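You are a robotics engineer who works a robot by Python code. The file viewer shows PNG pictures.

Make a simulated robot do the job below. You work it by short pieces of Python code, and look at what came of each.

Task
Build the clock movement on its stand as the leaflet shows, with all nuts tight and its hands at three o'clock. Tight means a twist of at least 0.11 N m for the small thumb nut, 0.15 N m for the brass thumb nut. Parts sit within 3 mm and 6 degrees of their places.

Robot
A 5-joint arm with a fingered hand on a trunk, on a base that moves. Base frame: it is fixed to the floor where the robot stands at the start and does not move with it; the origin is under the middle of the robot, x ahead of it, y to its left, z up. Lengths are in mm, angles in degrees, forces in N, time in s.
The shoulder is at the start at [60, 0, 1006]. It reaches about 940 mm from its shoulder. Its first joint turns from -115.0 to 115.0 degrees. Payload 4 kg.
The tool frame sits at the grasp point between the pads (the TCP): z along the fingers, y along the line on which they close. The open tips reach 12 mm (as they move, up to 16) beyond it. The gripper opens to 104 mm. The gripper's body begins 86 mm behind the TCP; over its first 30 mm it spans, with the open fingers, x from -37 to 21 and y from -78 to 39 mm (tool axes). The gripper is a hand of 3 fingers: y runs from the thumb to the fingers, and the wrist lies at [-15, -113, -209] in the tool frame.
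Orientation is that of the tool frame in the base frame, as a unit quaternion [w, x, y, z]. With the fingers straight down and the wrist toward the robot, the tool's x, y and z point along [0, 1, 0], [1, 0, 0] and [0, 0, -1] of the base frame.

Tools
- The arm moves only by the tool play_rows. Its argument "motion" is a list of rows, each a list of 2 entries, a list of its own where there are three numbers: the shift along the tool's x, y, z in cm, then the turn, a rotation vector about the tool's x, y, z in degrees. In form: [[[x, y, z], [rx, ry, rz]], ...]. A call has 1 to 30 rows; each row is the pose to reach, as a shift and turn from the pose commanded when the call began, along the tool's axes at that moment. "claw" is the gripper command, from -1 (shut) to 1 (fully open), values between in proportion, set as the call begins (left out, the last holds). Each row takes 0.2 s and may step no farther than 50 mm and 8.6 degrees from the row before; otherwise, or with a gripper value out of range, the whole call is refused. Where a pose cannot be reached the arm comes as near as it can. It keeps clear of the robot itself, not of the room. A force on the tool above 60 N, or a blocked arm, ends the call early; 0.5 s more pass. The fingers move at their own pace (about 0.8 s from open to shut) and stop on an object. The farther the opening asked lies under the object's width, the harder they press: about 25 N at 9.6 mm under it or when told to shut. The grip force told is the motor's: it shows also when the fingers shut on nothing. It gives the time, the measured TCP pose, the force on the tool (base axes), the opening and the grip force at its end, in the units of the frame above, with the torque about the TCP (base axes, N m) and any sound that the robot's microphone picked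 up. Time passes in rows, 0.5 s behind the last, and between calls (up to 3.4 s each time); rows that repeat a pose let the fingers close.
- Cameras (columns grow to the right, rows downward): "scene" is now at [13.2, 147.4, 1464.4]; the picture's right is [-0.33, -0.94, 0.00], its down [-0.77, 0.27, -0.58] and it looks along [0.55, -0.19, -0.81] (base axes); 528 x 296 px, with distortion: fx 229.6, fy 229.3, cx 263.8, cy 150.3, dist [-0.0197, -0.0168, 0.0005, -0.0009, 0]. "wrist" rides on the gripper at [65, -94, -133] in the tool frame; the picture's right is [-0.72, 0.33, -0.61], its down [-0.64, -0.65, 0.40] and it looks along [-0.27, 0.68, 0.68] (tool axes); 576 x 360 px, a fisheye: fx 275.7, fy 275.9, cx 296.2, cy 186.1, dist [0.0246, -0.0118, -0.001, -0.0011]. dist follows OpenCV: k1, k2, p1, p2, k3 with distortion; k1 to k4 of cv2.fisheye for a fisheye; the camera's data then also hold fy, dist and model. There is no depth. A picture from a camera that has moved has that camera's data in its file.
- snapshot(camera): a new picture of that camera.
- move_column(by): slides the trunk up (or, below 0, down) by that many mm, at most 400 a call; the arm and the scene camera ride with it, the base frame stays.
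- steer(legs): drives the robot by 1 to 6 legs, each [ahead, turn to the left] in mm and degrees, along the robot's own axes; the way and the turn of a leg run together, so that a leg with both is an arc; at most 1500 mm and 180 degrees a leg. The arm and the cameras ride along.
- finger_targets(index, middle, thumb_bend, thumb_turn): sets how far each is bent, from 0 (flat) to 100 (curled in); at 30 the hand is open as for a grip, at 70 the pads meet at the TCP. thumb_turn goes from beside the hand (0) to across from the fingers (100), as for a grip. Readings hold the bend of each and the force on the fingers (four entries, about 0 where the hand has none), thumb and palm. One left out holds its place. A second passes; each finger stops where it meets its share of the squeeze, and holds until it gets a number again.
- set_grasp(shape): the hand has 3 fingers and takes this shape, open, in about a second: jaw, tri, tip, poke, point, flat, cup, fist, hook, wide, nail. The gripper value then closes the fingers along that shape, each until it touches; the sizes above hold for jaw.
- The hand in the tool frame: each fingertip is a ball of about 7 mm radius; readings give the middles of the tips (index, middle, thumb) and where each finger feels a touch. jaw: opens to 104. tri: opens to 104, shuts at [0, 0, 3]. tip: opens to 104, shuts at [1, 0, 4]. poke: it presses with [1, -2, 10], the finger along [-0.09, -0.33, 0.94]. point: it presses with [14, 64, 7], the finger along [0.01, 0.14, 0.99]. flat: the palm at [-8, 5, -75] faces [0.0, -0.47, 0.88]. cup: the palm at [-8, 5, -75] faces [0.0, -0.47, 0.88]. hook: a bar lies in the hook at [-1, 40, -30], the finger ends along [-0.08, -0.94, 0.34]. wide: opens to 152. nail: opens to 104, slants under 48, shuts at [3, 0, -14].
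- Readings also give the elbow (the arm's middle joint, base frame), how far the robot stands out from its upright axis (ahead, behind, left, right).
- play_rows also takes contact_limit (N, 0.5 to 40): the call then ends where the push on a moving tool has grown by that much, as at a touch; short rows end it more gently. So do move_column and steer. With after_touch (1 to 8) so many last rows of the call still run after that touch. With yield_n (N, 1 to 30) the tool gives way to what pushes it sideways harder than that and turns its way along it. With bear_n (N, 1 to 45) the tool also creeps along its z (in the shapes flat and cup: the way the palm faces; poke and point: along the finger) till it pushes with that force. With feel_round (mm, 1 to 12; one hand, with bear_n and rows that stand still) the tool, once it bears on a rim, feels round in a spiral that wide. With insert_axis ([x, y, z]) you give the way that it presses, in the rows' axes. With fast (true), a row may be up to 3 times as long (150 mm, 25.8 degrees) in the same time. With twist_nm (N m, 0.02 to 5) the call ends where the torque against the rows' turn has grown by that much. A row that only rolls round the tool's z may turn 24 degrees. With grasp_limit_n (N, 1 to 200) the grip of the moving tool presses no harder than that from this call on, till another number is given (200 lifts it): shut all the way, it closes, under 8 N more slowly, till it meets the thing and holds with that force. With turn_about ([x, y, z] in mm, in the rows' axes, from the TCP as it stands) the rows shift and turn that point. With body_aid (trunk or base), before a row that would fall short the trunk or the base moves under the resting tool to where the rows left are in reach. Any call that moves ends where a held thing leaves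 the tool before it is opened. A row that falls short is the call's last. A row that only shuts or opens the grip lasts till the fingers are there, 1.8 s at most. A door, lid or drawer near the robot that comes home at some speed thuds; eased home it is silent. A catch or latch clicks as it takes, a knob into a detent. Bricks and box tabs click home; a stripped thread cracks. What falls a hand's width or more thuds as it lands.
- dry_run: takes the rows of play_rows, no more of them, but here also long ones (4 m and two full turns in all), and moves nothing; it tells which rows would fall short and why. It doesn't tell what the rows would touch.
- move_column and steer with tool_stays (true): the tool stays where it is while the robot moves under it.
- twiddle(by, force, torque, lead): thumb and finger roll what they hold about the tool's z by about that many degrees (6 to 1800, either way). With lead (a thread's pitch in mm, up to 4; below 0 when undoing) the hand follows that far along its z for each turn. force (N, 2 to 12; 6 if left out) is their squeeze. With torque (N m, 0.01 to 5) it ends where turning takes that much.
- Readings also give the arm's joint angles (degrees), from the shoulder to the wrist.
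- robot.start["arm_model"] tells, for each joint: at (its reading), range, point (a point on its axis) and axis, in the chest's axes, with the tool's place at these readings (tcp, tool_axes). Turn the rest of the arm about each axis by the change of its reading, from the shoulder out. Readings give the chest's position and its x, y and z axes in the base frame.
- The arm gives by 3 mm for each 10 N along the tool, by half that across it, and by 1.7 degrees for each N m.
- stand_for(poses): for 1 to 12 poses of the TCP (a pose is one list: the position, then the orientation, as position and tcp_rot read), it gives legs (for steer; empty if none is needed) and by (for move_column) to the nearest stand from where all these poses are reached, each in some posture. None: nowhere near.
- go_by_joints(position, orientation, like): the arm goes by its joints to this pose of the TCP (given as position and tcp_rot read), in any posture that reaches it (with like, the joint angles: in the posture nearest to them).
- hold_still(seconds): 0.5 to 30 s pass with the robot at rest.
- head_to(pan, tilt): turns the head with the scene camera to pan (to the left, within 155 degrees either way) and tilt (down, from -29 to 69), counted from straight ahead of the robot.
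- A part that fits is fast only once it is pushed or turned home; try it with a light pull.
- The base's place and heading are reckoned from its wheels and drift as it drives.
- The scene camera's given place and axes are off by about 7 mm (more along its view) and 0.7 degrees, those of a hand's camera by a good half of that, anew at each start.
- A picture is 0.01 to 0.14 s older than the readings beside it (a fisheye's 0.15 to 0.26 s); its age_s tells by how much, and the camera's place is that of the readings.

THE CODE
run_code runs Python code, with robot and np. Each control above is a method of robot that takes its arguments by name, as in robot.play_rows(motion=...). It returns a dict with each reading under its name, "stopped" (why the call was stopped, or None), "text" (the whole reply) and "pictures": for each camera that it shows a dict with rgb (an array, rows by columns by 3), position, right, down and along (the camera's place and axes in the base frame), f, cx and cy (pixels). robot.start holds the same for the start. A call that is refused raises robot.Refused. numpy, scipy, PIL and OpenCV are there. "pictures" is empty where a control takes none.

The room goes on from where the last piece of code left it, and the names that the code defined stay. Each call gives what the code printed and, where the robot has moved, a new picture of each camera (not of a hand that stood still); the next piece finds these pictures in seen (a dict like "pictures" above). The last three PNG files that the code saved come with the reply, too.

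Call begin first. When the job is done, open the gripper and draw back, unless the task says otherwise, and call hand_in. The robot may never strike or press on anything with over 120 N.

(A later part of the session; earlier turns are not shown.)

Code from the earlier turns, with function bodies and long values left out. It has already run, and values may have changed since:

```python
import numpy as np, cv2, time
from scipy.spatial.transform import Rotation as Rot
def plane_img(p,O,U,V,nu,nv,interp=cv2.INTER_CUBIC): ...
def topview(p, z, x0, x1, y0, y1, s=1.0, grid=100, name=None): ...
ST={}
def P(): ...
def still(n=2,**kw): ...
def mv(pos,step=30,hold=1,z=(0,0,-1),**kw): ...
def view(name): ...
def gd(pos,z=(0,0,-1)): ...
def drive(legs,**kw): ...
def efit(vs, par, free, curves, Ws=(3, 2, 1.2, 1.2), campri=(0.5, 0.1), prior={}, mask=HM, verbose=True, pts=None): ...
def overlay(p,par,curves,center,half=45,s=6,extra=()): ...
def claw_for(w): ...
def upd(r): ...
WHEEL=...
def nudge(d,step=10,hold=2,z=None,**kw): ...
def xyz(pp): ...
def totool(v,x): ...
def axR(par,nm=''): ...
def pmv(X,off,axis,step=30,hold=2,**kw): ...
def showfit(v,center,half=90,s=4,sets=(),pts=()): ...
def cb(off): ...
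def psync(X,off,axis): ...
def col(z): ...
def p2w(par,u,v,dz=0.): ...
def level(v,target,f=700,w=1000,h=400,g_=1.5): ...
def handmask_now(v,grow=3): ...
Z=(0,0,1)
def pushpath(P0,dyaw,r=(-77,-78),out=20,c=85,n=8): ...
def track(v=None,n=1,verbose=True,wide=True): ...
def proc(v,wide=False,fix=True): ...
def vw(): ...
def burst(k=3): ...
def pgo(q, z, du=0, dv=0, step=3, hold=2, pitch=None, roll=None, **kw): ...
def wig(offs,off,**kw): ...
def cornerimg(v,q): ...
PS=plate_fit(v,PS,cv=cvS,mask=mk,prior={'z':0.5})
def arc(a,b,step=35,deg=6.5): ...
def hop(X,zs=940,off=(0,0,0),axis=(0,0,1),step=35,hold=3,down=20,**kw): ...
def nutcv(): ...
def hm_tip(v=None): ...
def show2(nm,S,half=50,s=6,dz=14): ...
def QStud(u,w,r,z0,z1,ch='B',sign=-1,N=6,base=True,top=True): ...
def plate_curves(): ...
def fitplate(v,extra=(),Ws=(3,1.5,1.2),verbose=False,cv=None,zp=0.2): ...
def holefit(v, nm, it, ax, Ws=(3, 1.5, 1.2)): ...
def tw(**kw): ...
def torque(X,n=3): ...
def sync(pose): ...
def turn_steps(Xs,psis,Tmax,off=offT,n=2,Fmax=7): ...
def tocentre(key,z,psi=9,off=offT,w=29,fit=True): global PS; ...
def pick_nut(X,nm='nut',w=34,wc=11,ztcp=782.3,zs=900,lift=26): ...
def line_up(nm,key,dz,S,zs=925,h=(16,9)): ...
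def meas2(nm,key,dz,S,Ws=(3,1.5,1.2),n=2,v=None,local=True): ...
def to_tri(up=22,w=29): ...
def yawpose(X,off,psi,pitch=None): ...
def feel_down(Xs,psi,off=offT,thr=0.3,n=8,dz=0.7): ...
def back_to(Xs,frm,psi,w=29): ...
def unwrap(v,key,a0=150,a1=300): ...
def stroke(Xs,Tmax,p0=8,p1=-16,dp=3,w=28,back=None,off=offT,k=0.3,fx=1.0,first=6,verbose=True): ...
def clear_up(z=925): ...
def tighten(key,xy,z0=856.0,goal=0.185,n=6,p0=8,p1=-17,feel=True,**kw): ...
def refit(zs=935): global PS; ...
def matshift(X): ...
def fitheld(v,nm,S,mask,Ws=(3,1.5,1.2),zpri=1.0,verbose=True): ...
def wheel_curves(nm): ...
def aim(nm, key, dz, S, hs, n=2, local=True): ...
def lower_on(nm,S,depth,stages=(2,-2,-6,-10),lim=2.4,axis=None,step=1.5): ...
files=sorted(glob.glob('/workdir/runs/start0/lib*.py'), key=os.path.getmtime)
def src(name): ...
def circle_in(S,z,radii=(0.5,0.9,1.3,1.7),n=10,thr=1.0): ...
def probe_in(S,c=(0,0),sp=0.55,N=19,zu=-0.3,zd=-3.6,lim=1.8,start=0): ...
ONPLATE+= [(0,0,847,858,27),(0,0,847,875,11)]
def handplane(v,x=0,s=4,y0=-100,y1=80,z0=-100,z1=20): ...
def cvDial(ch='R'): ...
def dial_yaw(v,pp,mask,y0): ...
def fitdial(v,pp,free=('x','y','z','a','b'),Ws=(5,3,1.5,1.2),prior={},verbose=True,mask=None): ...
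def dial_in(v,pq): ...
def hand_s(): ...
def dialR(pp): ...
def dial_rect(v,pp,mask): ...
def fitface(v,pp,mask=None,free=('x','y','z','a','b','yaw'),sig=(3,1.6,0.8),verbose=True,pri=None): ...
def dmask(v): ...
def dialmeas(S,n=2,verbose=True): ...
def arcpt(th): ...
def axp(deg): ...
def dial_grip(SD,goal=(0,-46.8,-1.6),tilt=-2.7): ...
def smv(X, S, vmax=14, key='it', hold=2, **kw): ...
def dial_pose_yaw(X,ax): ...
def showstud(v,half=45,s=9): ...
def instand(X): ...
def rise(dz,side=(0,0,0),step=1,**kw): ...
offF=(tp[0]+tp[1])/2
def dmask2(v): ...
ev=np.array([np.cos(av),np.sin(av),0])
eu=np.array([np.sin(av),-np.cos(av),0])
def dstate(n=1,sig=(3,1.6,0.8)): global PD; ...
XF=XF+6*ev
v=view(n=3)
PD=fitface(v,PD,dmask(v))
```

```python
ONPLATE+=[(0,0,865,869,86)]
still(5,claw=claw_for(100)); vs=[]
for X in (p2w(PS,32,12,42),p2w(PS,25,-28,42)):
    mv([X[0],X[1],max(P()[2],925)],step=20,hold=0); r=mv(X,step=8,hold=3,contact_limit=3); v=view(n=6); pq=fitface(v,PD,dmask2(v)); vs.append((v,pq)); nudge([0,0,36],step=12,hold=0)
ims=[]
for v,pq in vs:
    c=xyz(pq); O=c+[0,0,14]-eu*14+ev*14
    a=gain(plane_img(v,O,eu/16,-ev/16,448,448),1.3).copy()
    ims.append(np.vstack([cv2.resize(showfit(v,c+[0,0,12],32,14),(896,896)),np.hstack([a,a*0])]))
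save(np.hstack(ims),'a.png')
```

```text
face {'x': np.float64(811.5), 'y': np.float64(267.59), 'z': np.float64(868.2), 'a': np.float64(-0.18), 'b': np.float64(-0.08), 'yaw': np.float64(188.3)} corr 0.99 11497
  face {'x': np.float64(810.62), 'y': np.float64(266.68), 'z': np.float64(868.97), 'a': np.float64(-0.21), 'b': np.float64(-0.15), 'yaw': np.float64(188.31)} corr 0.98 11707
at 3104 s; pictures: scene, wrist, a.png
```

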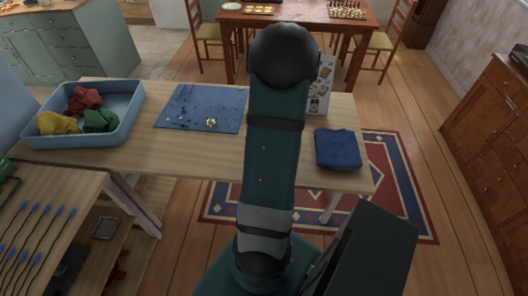

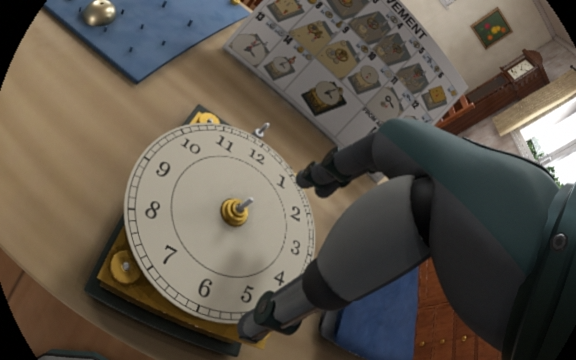

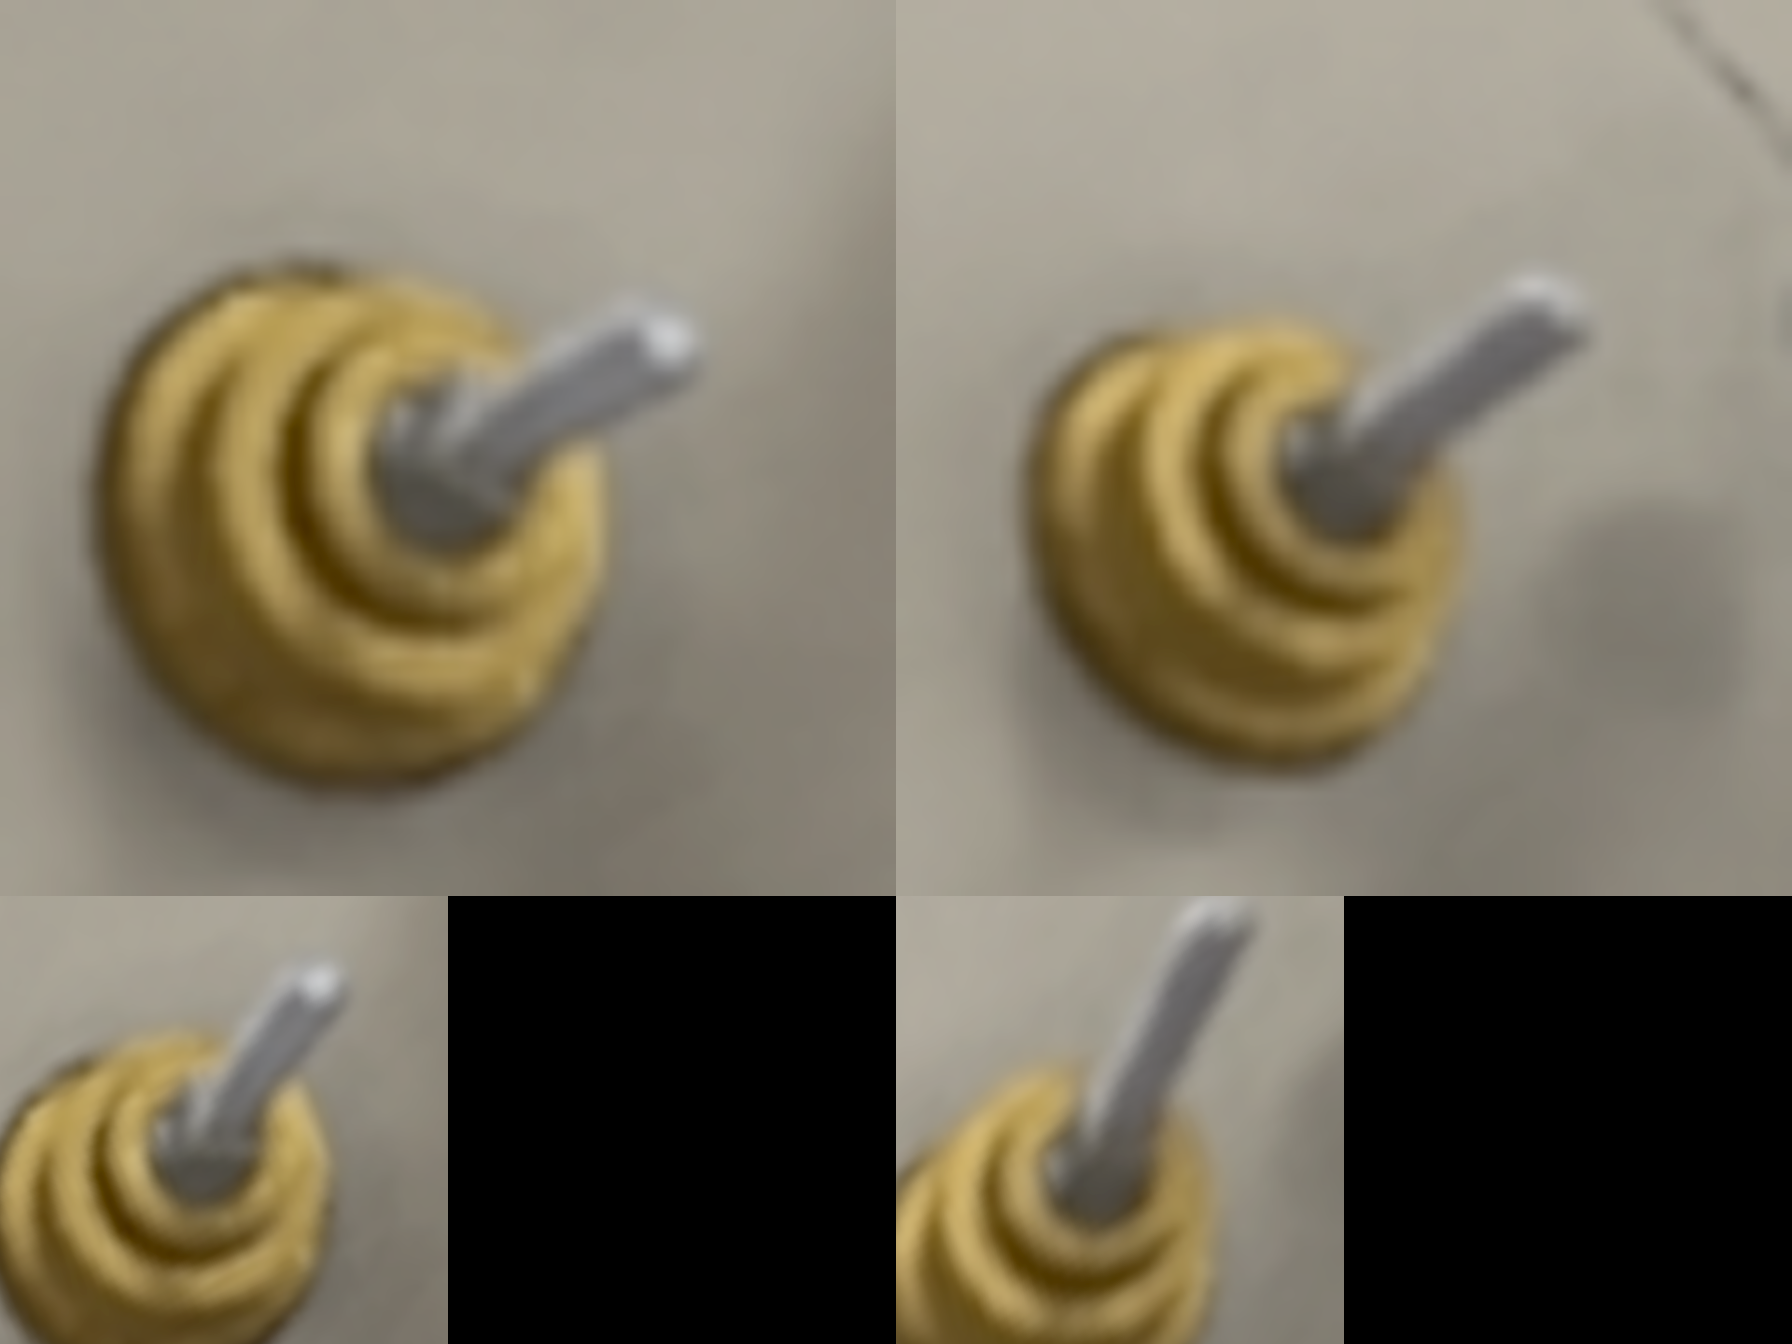

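```python
mv([800,200,1000],step=30,hold=0)
drive([[425,0]]); col(1140)
gd(np.array([640,-200,900.])); still(3); vH1=view(n=3)
mv([610,-200,830],step=15,hold=3); vH2=view(n=4)
save(np.hstack([topview(vH1,772,520,720,-330,-140,s=4.6,grid=50),topview(vH2,772,520,720,-330,-140,s=4.6,grid=50)]),'a.png')
```

```text
base [1151.3, -13.9, -116.4] shoulder [1125.11  -69.48 1116.89]
at 3114 s; pictures: scene, wrist, a.png
```

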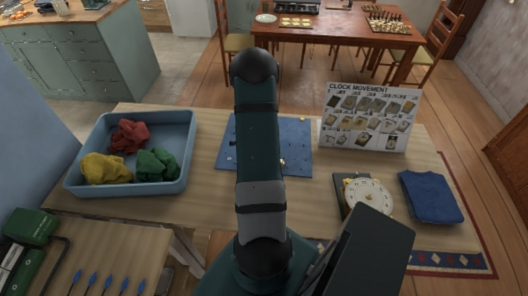

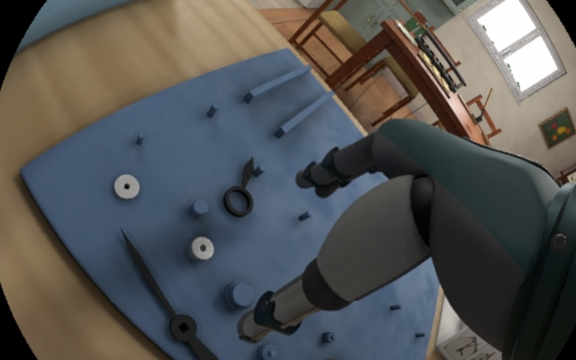

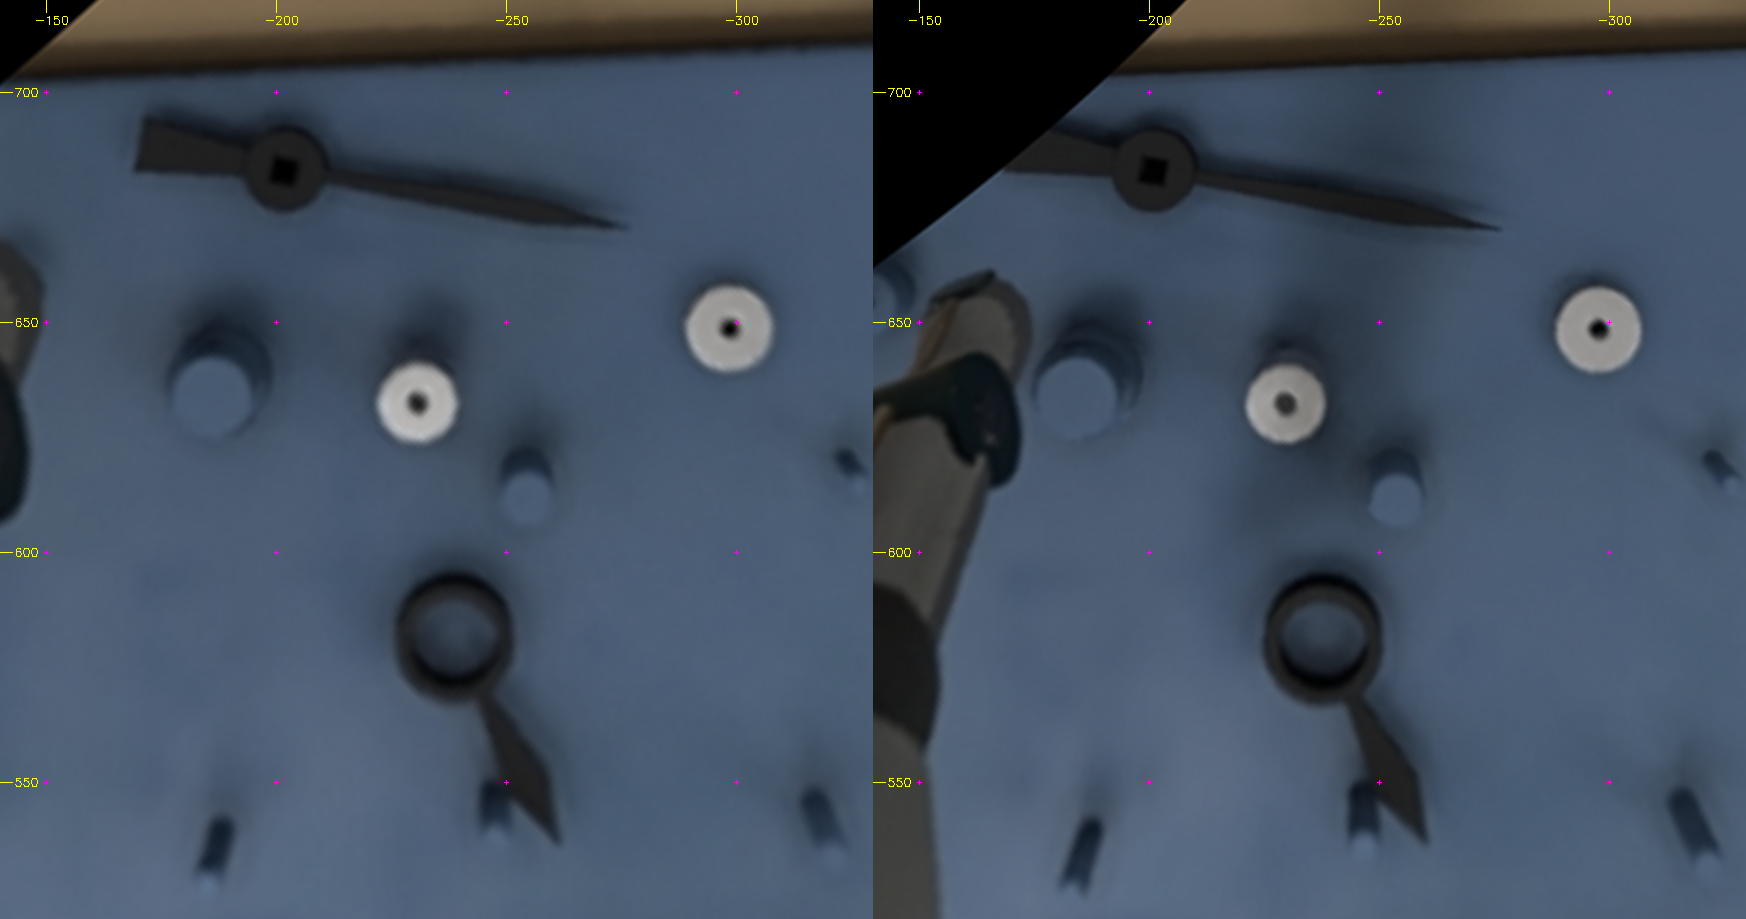

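```python
vv=[]
for X in ([640,-190,812],[530,-165,812],[575,-205,805]):
    mv([X[0],X[1],max(P()[2],830)],step=20,hold=0); r=mv(X,step=8,hold=3,contact_limit=3); vv.append(view(n=6)); nudge([0,0,20],hold=0)
ims=[level(v,[565,-245,772],f=2200,w=1100,h=560,g_=2.0)[0] for v in vv]
save(np.vstack(ims),'a.png')
```

```text
at 3125 s; pictures: scene, wrist, a.png
```

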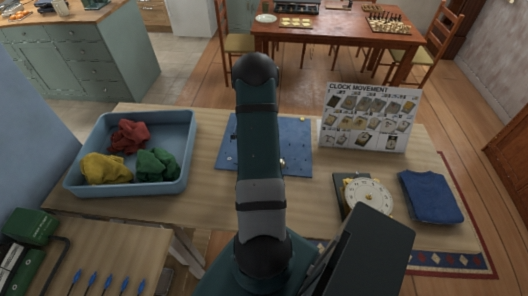

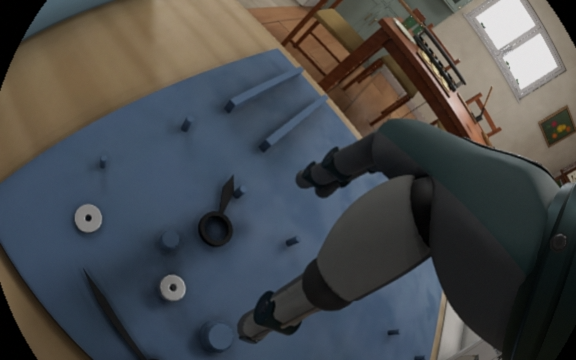

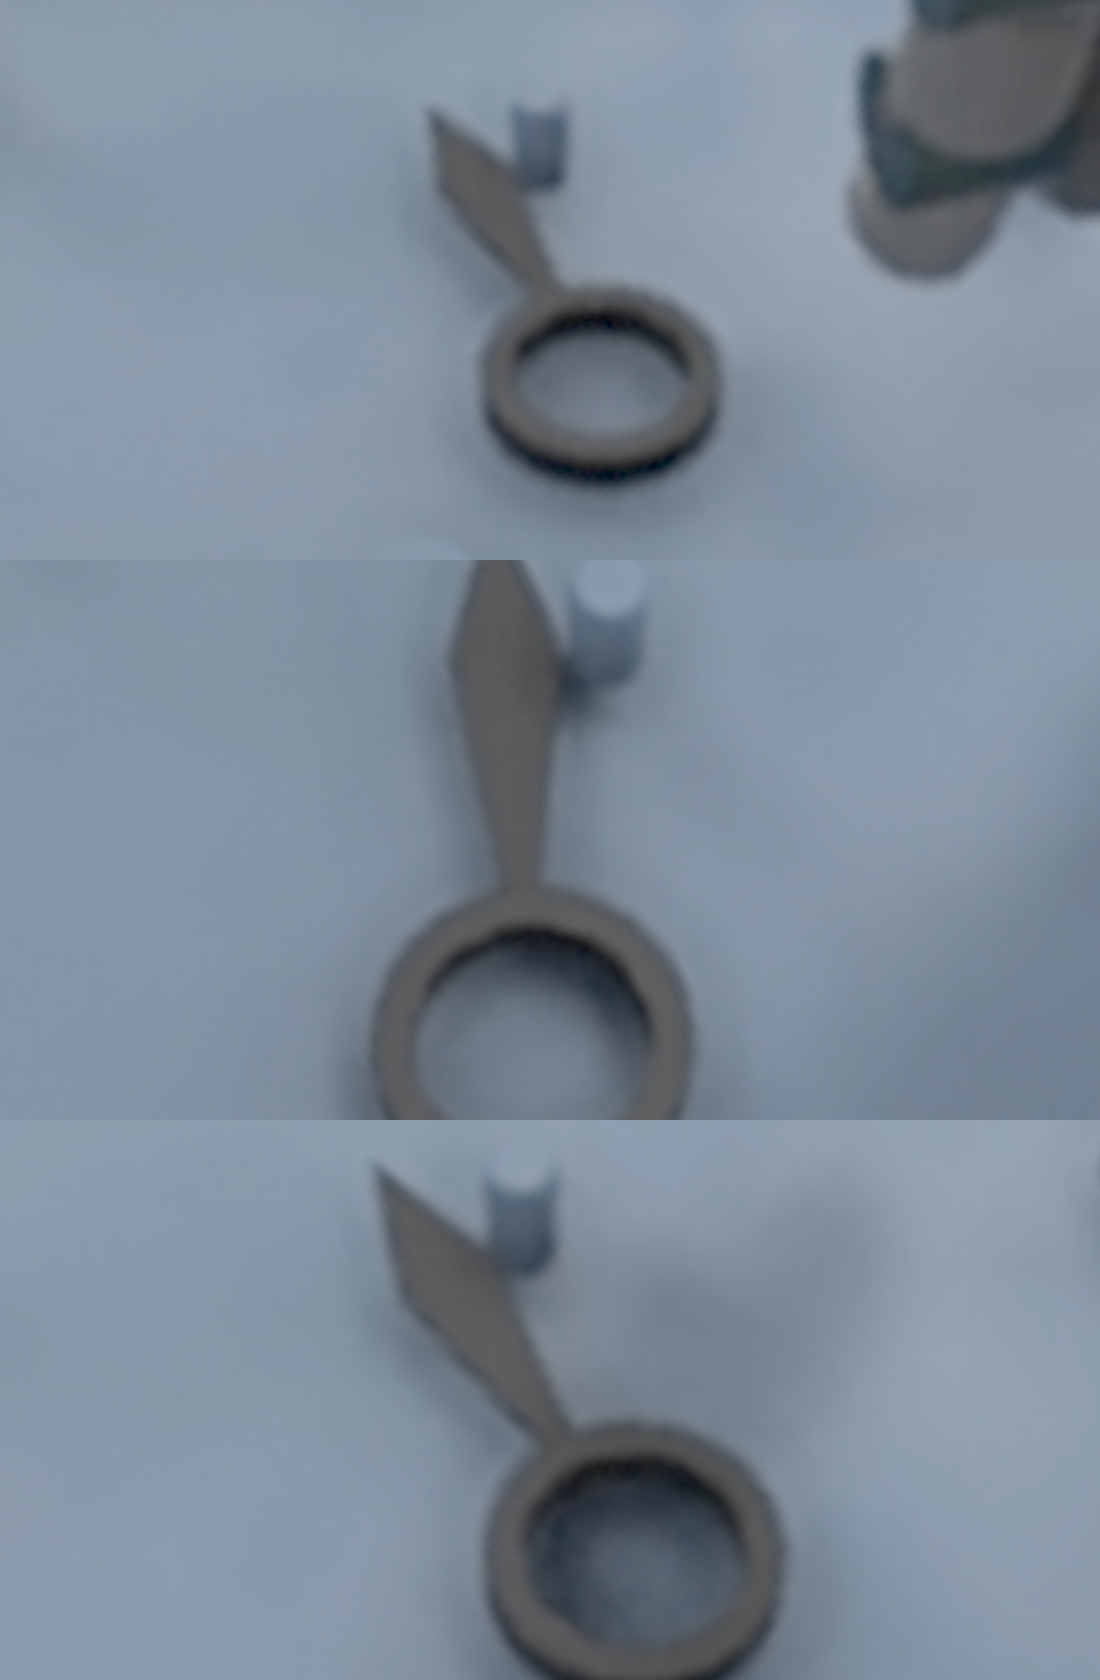

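```python
src('chan'); src('edges'); src('axR'); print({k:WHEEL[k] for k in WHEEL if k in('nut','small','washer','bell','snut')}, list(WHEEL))
code=r'''
def frameR(par): return axR(par)@Rot.from_euler('z',par['yaw'],degrees=True).as_matrix()    # x along the pointer
def prism(outl,z1,z0,sign=1,ch='B',vi=None):
    # outl(par)->(points n x 2, outward normals n x 2); silhouette of the prism between z0 and z1 (relative to the top)
    def fn(par,p):
        U,N=outl(par); M=frameR(par); g=lambda k: par[k] if isinstance(k,str) else k
        X=xyz(par)+np.c_[U,0*U[:,0]]@M.T; n=np.c_[N,0*N[:,0]]@M.T
        away=((X-p['position'])*n).sum(1)>0
        X=X-np.where(away,g(z1),g(z0))[:,None]*M[:,2]; return X,X+0.5*n
    return (fn,sign,ch,vi)
def o_circ(rk,s=1,N=28,a0=0,a1=360):
    an=np.radians(np.linspace(a0,a1,N,endpoint=False)+(a1-a0)/N/2); u=np.c_[np.cos(an),np.sin(an)]
    return lambda par:(u*(par[rk] if isinstance(rk,str) else rk),s*u)
def o_poly(ptsf,n=5):
    def f(par):
        p=np.array(ptsf(par),float); U=[];N=[]
        for a,b in zip(p[:-1],p[1:]):
            d=(b-a)/np.linalg.norm(b-a); t=np.linspace(0.15,0.8,n)[:,None]
            U.append(a+(b-a)*t); N.append(np.tile([-d[1],d[0]],(n,1)))
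        U=np.vstack(U); N=np.vstack(N); return np.vstack([U,U*[1,-1]]),np.vstack([N,N*[1,-1]])
    return f
def cvHour(ch='B'): return [prism(o_circ('ro',1,26,14,346),0,'h',1,ch),prism(o_circ('ri',-1,20),0,'h',1,ch),prism(o_poly(lambda p:[(13,p['w0']),(p['lm'],p['wm']),(p['lt'],0)],6),'t0','t1',1,ch)]
def cvMin(ch='B'): return [prism(o_circ('ro',1,8,20,150),0,'h',1,ch),prism(o_circ('ro',1,8,210,340),0,'h',1,ch),prism(o_poly(lambda p:[(10,p['w0']),(p['lm'],p['wm']),(p['lt'],0)],7),'t0','t1',1,ch),prism(o_poly(lambda p:[(-p['lb'],0),(-p['lb'],p['wb']),(-9,p['w1'])],4),'t0','t1',1,ch)]
'''
open('/workdir/runs/start0/lib63.py','w').write(code); exec(code); files.append('/workdir/runs/start0/lib63.py')
mO=handmask_now(vv[0],2)
PH=dict(x=582,y=-238.7,z=774,a=0,b=0,yaw=207.5,ro=12.7,ri=9.5,h=4,w0=1.5,lm=35,wm=4.5,lt=51,t0=1,t1=2.5)
PH,tv,_,O=efit([vH2]+vv,PH,['x','y','z','yaw','ro','ri','h','w0','lm','wm','lt','t0','t1'],cvHour(),Ws=(4,2.5,1.5,1.2),mask=mO,prior={'t0':1,'t1':1})
PM=dict(x=683.5,y=-201.5,z=773,a=0,b=0,yaw=260.3,ro=9,h=4,w0=1.2,lm=52,wm=3,lt=76,lb=31,wb=6,w1=3,t0=1,t1=2.5)
mv([690,-160,830],step=20,hold=3); vM1=view(n=5); mv([620,-150,830],step=20,hold=3); vM2=view(n=5)
PM,tm,_,O=efit([vH2,vM1,vM2],PM,['x','y','z','yaw','ro','h','w0','lm','wm','lt','lb','wb','w1','t0','t1'],cvMin(),Ws=(4,2.5,1.5,1.2),mask=mO,prior={'t0':1,'t1':1})
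save(np.vstack([np.hstack([overlay(t,PH,cvHour(),xyz(PH)+[-12,-6,0],50,6) for t in tv[1:]]),np.hstack([overlay(t,PM,cvMin(),xyz(PM)+[0,-20,0],100,3) for t in tm])]),'a.png')
```

```text
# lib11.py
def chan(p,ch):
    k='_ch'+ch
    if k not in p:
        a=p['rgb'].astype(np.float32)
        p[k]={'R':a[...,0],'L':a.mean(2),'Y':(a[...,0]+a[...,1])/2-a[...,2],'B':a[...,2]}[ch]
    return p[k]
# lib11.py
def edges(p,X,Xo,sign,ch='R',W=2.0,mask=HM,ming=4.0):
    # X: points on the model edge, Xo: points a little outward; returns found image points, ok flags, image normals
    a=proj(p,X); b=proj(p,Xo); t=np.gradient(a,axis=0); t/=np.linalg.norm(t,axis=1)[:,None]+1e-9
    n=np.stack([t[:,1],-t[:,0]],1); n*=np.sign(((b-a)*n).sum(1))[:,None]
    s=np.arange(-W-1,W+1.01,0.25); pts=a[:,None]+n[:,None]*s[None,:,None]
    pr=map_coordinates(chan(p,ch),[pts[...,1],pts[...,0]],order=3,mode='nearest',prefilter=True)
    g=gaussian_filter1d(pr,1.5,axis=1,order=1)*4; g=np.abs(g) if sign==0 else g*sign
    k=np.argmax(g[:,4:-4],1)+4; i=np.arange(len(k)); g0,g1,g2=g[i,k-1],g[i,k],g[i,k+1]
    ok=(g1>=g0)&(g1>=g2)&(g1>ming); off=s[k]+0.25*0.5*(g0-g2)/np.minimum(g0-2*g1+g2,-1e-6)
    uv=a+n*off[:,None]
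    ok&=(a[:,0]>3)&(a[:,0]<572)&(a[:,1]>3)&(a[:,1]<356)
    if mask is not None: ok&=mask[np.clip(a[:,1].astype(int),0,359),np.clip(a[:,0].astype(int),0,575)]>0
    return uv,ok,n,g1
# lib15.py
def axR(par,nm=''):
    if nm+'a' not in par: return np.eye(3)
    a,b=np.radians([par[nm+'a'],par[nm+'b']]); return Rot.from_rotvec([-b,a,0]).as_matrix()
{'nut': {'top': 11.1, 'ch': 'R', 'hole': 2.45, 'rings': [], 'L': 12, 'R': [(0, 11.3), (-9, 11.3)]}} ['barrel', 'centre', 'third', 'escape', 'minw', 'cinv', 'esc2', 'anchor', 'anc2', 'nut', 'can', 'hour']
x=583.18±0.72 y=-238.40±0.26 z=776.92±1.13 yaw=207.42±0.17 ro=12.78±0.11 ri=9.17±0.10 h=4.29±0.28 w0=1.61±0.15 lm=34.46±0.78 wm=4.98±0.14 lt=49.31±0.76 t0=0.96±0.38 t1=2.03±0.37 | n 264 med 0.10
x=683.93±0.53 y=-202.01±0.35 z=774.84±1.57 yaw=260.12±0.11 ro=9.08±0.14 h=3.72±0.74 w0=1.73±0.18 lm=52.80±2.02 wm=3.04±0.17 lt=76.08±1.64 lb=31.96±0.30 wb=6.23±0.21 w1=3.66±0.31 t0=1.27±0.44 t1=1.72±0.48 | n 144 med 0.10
at 3129 s; pictures: scene, wrist, a.png
```

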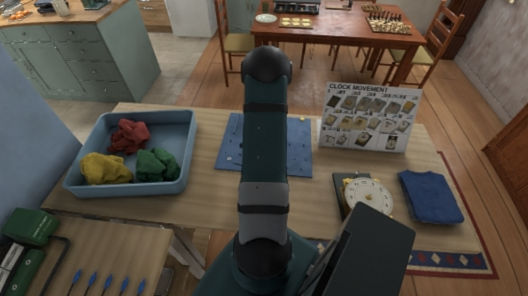

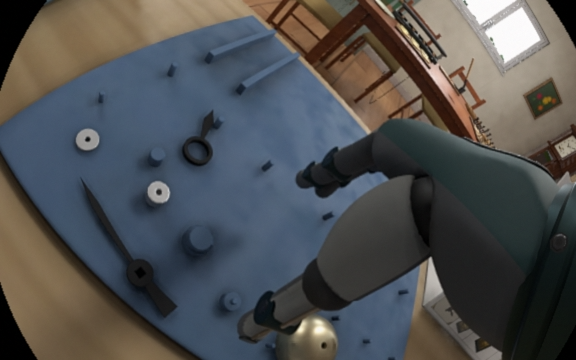

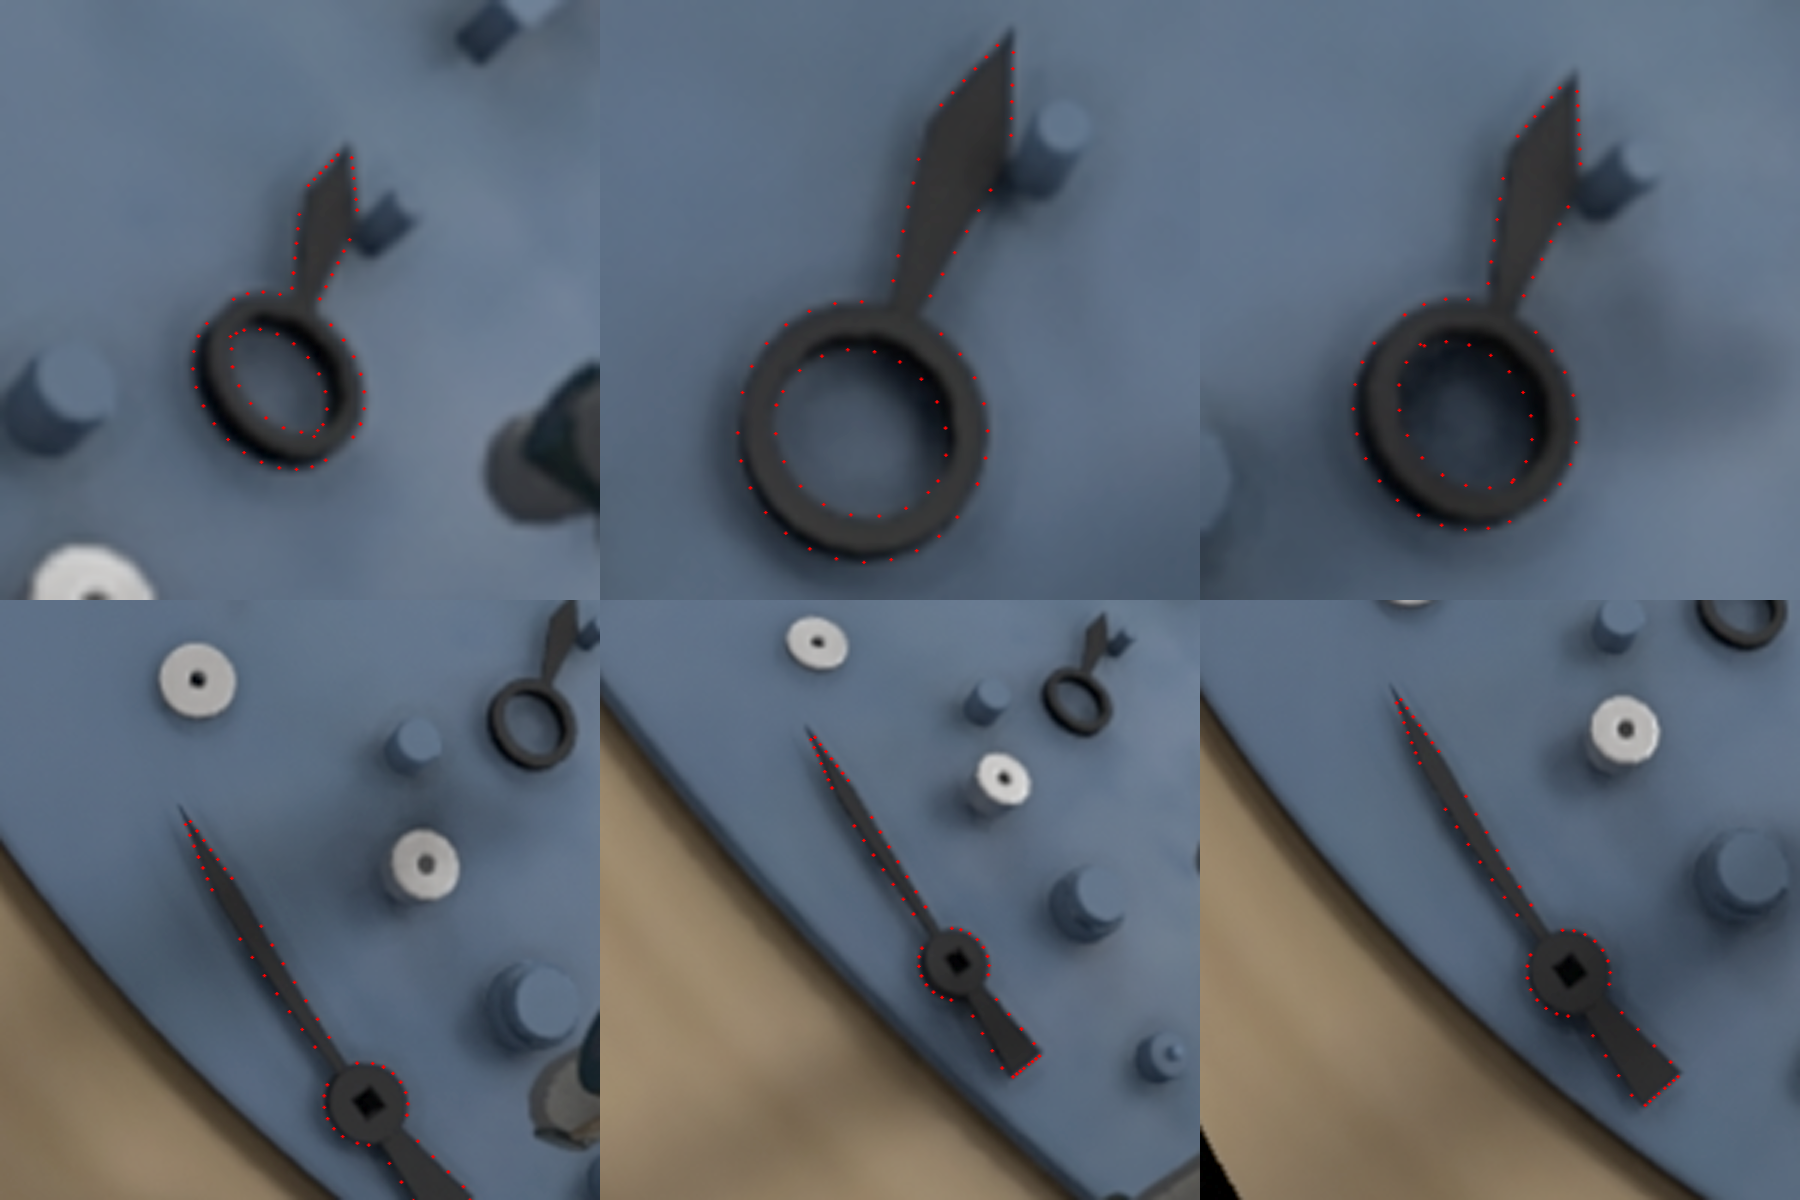

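```python
PH['z']=774; PH,tv,_,O=efit([vH2]+vv,PH,['x','y','yaw','ro','ri','h','w0','lm','wm','lt','t0','t1'],cvHour(),Ws=(1.5,1.2),mask=mO,prior={'t0':1,'t1':1})
mv([800,-150,900],step=30,hold=0)
upd(robot.set_grasp(shape='nail')); ims=[]; NT={}
for w in (60,48,40,34,26,18,8,0):
    still(6,claw=claw_for(w),grasp_limit_n=5); v=view(n=1); print(w,ST['bend'],ST['fingertips'],ST['grip_width']); NT[w]=np.array(ST['fingertips'])
    if w in(48,34,26,18,8,0): ims.append(handplane(v,x=2,s=6,y0=-50,y1=50,z0=-60,z1=20))
save(np.vstack([np.hstack(ims[:3]),np.hstack(ims[3:])]),'a.png')
```

```text
x=581.52±0.32 y=-238.45±0.26 yaw=207.42±0.17 ro=13.01±0.06 ri=9.30±0.09 h=4.19±0.28 w0=1.58±0.15 lm=34.93±0.73 wm=5.11±0.14 lt=50.09±0.71 t0=0.89±0.39 t1=1.97±0.37 | n 264 med 0.11
Traceback (most recent call last):
  File "code368", line 2, in <module>
    mv([800,-150,900],step=30,hold=0)
    ~~^^^^^^^^^^^^^^^^^^^^^^^^^^^^^^^
IKErr: [ 748.57 -150.    880.  ] 0.0 [ 53.73  24.48 145.81 -27.3   -0.  ]
at 3129 s; pictures: none, as the robot has not moved
```

```python
mv([620,-150,880],step=30,hold=0)
upd(robot.set_grasp(shape='nail')); ims=[]; NT={}
for w in (60,48,40,34,26,18,8,0):
    still(6,claw=claw_for(w),grasp_limit_n=5); v=view(n=1); print(w,ST['bend'],ST['fingertips'],ST['grip_width']); NT[w]=np.array(ST['fingertips'])
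    if w in(48,34,26,18,8,0): ims.append(handplane(v,x=2,s=6,y0=-50,y1=50,z0=-60,z1=20))
save(np.vstack([np.hstack(ims[:3]),np.hstack(ims[3:])]),'a.png')
```

```text
60 [50.0, 93.0, 38.0, 100.0] [[0.3, 37.2, -4.9], [-9.2, -4.0, -47.6], [1.1, -36.9, -6.5]] 59.8
48 [60.0, 93.0, 39.0, 100.0] [[0.9, 31.5, -14.1], [-9.2, -4.0, -47.6], [-0.5, -30.3, -14.4]] 48.4
40 [64.0, 93.0, 43.0, 100.0] [[0.4, 27.0, -13.5], [-9.2, -4.0, -47.6], [1.5, -28.0, -15.2]] 40.9
34 [69.0, 93.0, 49.0, 100.0] [[1.6, 24.2, -14.1], [-9.2, -4.0, -47.6], [1.1, -25.2, -15.7]] 34.8
26 [71.0, 93.0, 50.0, 100.0] [[1.9, 20.7, -14.3], [-9.2, -4.0, -47.6], [2.4, -20.0, -15.6]] 25.6
18 [72.0, 93.0, 50.0, 100.0] [[3.0, 16.2, -13.1], [-9.2, -4.4, -47.4], [2.1, -16.8, -15.5]] 17.4
8 [74.0, 93.0, 50.0, 100.0] [[2.9, 12.4, -12.7], [-9.2, -4.4, -47.4], [2.7, -11.9, -15.1]] 8.4
0 [76.0, 99.0, 50.0, 100.0] [[4.0, 4.9, -13.9], [-7.3, -2.8, -55.8], [2.9, -7.1, -15.1]] 0.0
at 3147 s; pictures: scene, wrist, a.png
```

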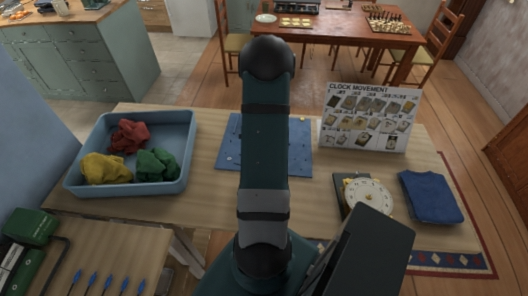

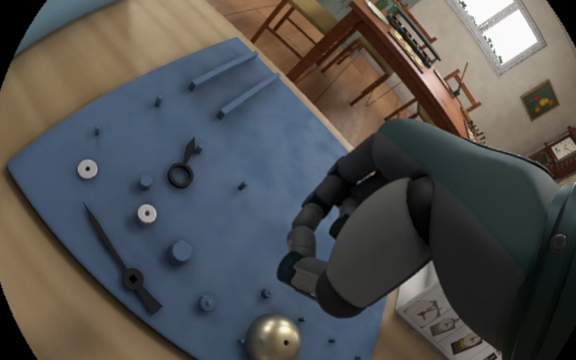

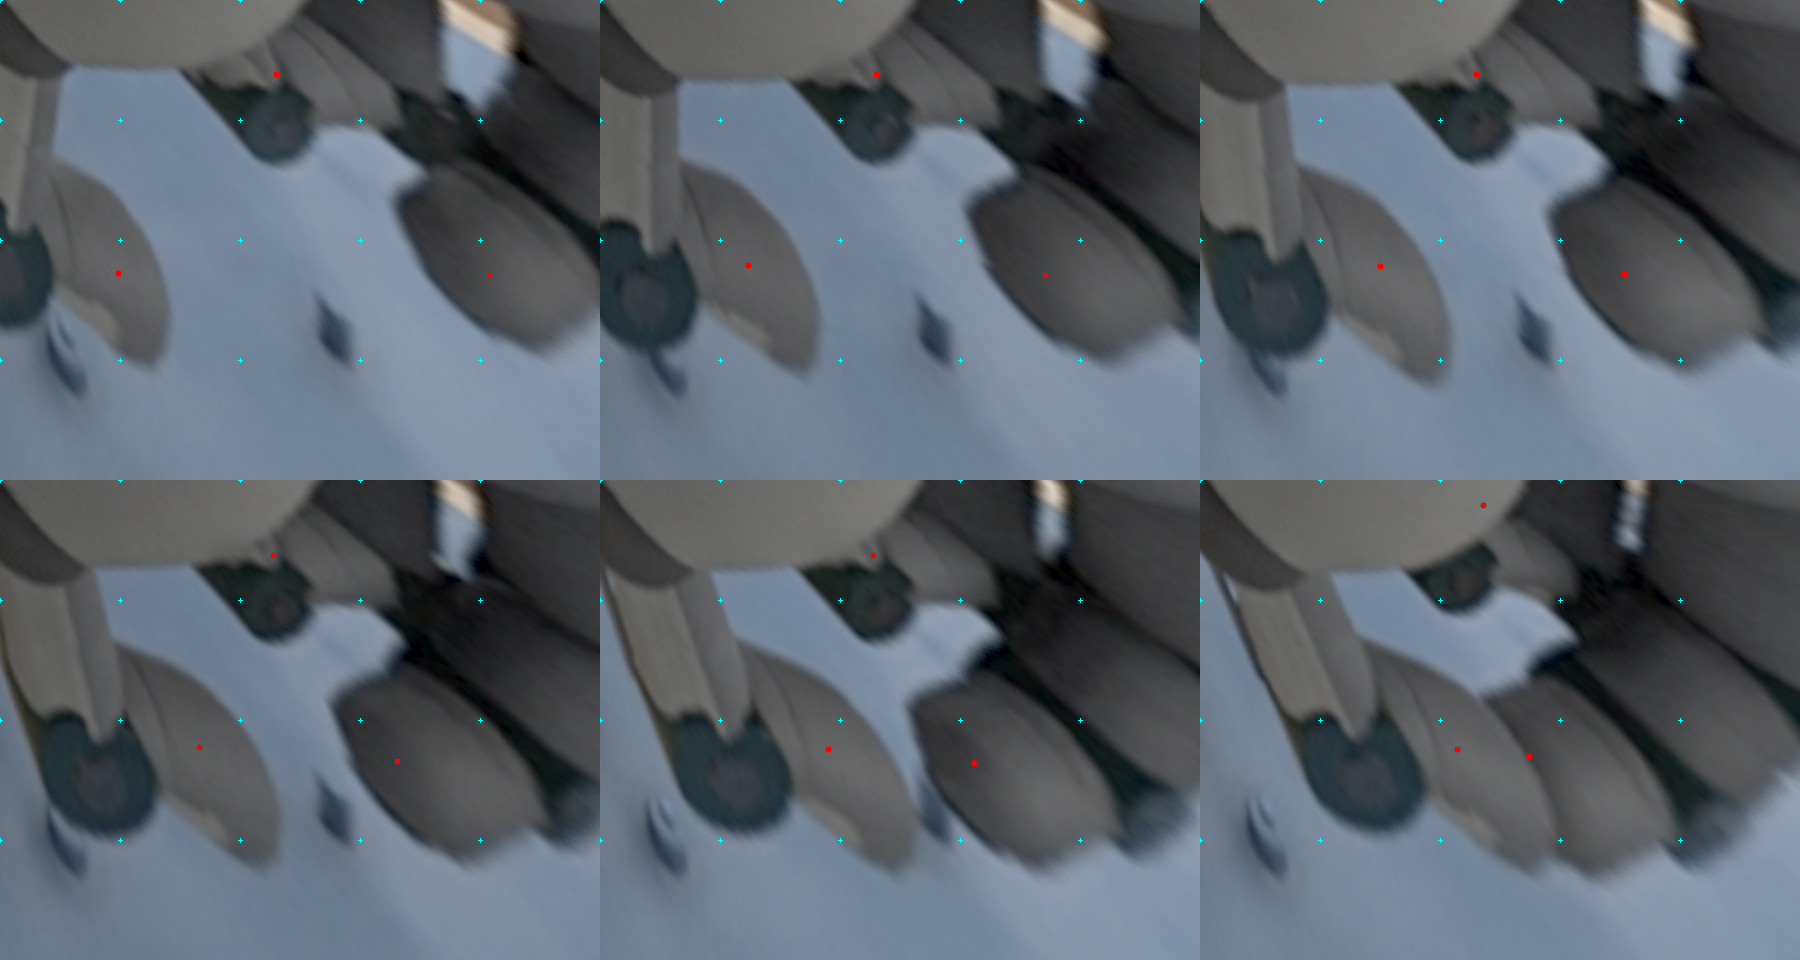

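```python
mv([560,-70,930],step=30,hold=3); vT=view(n=4)
save(np.hstack([topview(vT,769.5,440,720,-350,-30,s=2.8,grid=50),topview(vM2,769.5,440,720,-350,-30,s=2.8,grid=50)]),'a.png')
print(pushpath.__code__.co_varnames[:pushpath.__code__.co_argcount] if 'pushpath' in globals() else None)
```

```text
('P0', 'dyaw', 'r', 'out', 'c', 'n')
at 3149 s; pictures: scene, wrist, a.png
```

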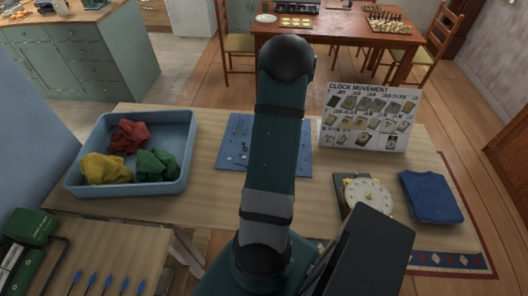

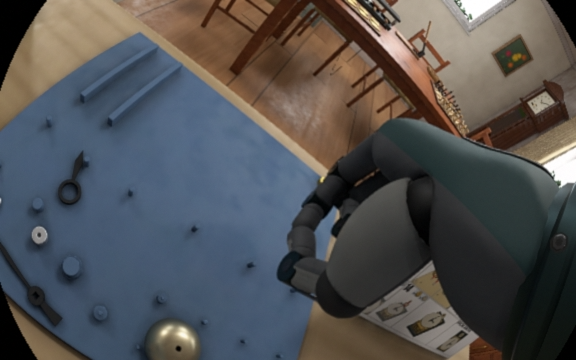

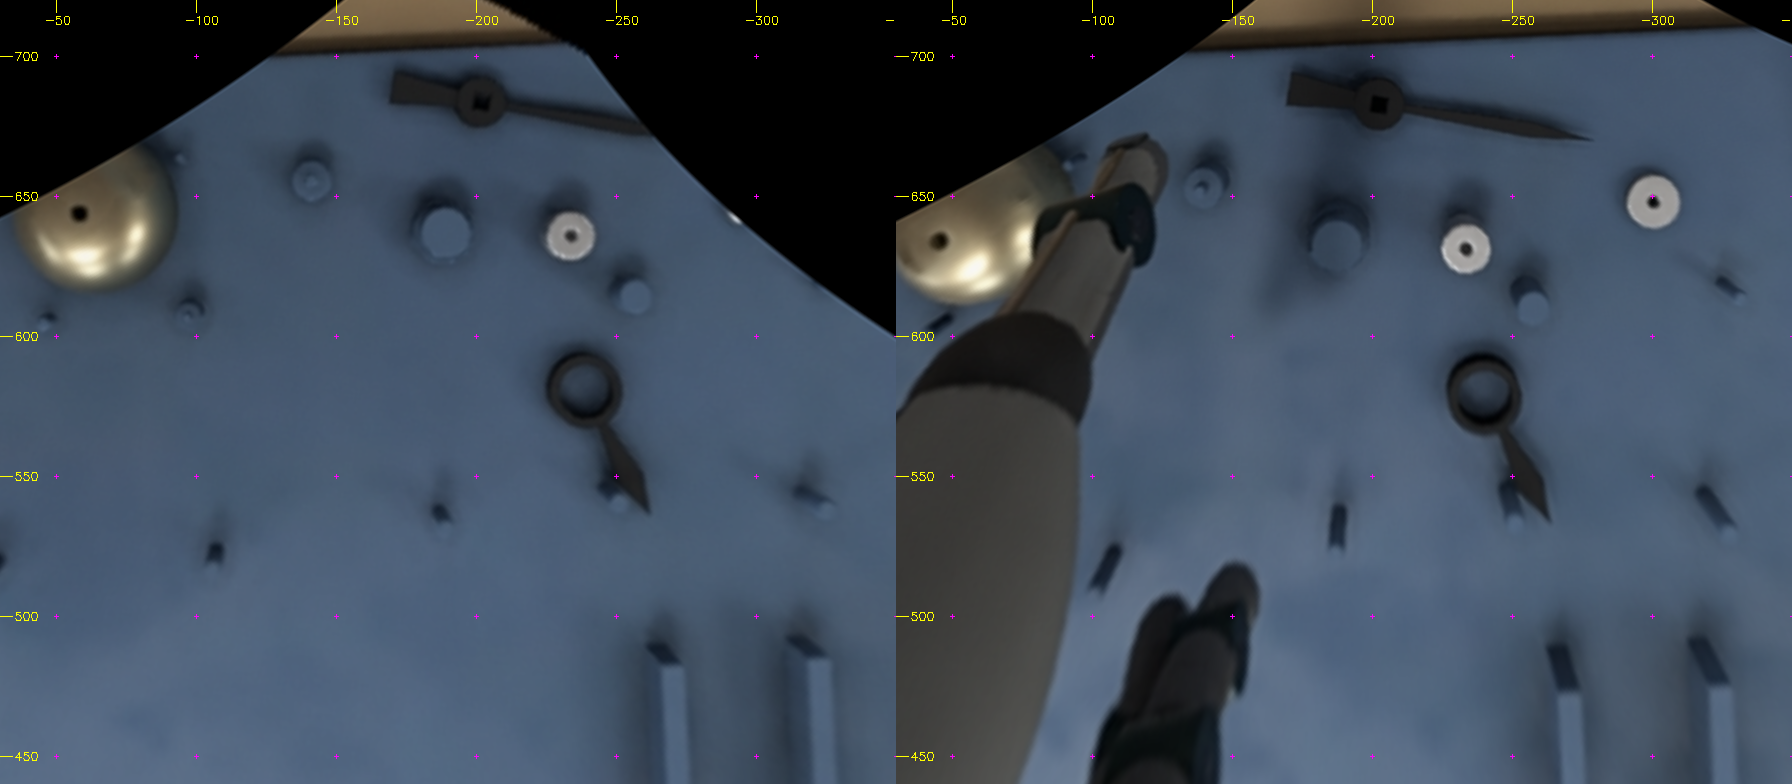

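```python
upd(robot.set_grasp(shape='point')); still(5); hand_s(); offI=np.array(ST['fingertips'][0])
XR=xyz(PH); hop(XR+[0,0,45],zs=860,off=offI,hold=0); psync(XR+[0,0,24],offI,Z); still(3); v=view(n=3); hand_s(); offI=np.array(ST['fingertips'][0])
def fithand(v,par,cv,free=('x','y','yaw'),Ws=(5,3,1.5,1.2),mask=None,prior={},verbose=True):
    pp,_,_,O=efit([v],par,list(free),cv,Ws=Ws,campri=None,mask=handmask_now(v,2) if mask is None else mask,prior=prior,verbose=verbose); return pp
PH=fithand(v,PH,cvHour()); d=xyz(PH)-totool(v,offI); print(d)
X=cb(offI)+[d[0],d[1],0]; pmv(X,offI,Z,hold=1); pmv([X[0],X[1],782],offI,Z,step=4,hold=2,contact_limit=2.5); v=view(n=3)
save(overlay(v,PH,cvHour(),xyz(PH),50,8),'a.png'); hand_s()
```

```text
w 0.0 gf 0.0 [0.1, 0.0, 0.1] [[14.3, 62.1, -0.5], [-9.5, -7.0, -58.3], [18.0, 31.1, -26.8]] None [-0.12, -0.1, -0.04]
  w 0.0 gf 0.0 [0.1, 0.0, 0.1] [[14.3, 62.1, -0.5], [-9.5, -7.0, -58.3], [18.0, 31.1, -26.8]] None [0.25, -0.46, 0.03]
x=581.51±0.12 y=-239.07±0.14 yaw=207.42±0.30 | n 57 med 0.11
[ -0.    -0.71 -23.77]
  w 0.0 gf 0.1 [0.0, 0.0, 0.0] [[14.3, 62.1, -0.5], [-9.5, -7.0, -58.3], [18.0, 31.1, -26.8]] None [-0.19, 0.28, -0.04]
at 3158 s; pictures: scene, wrist, a.png
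```

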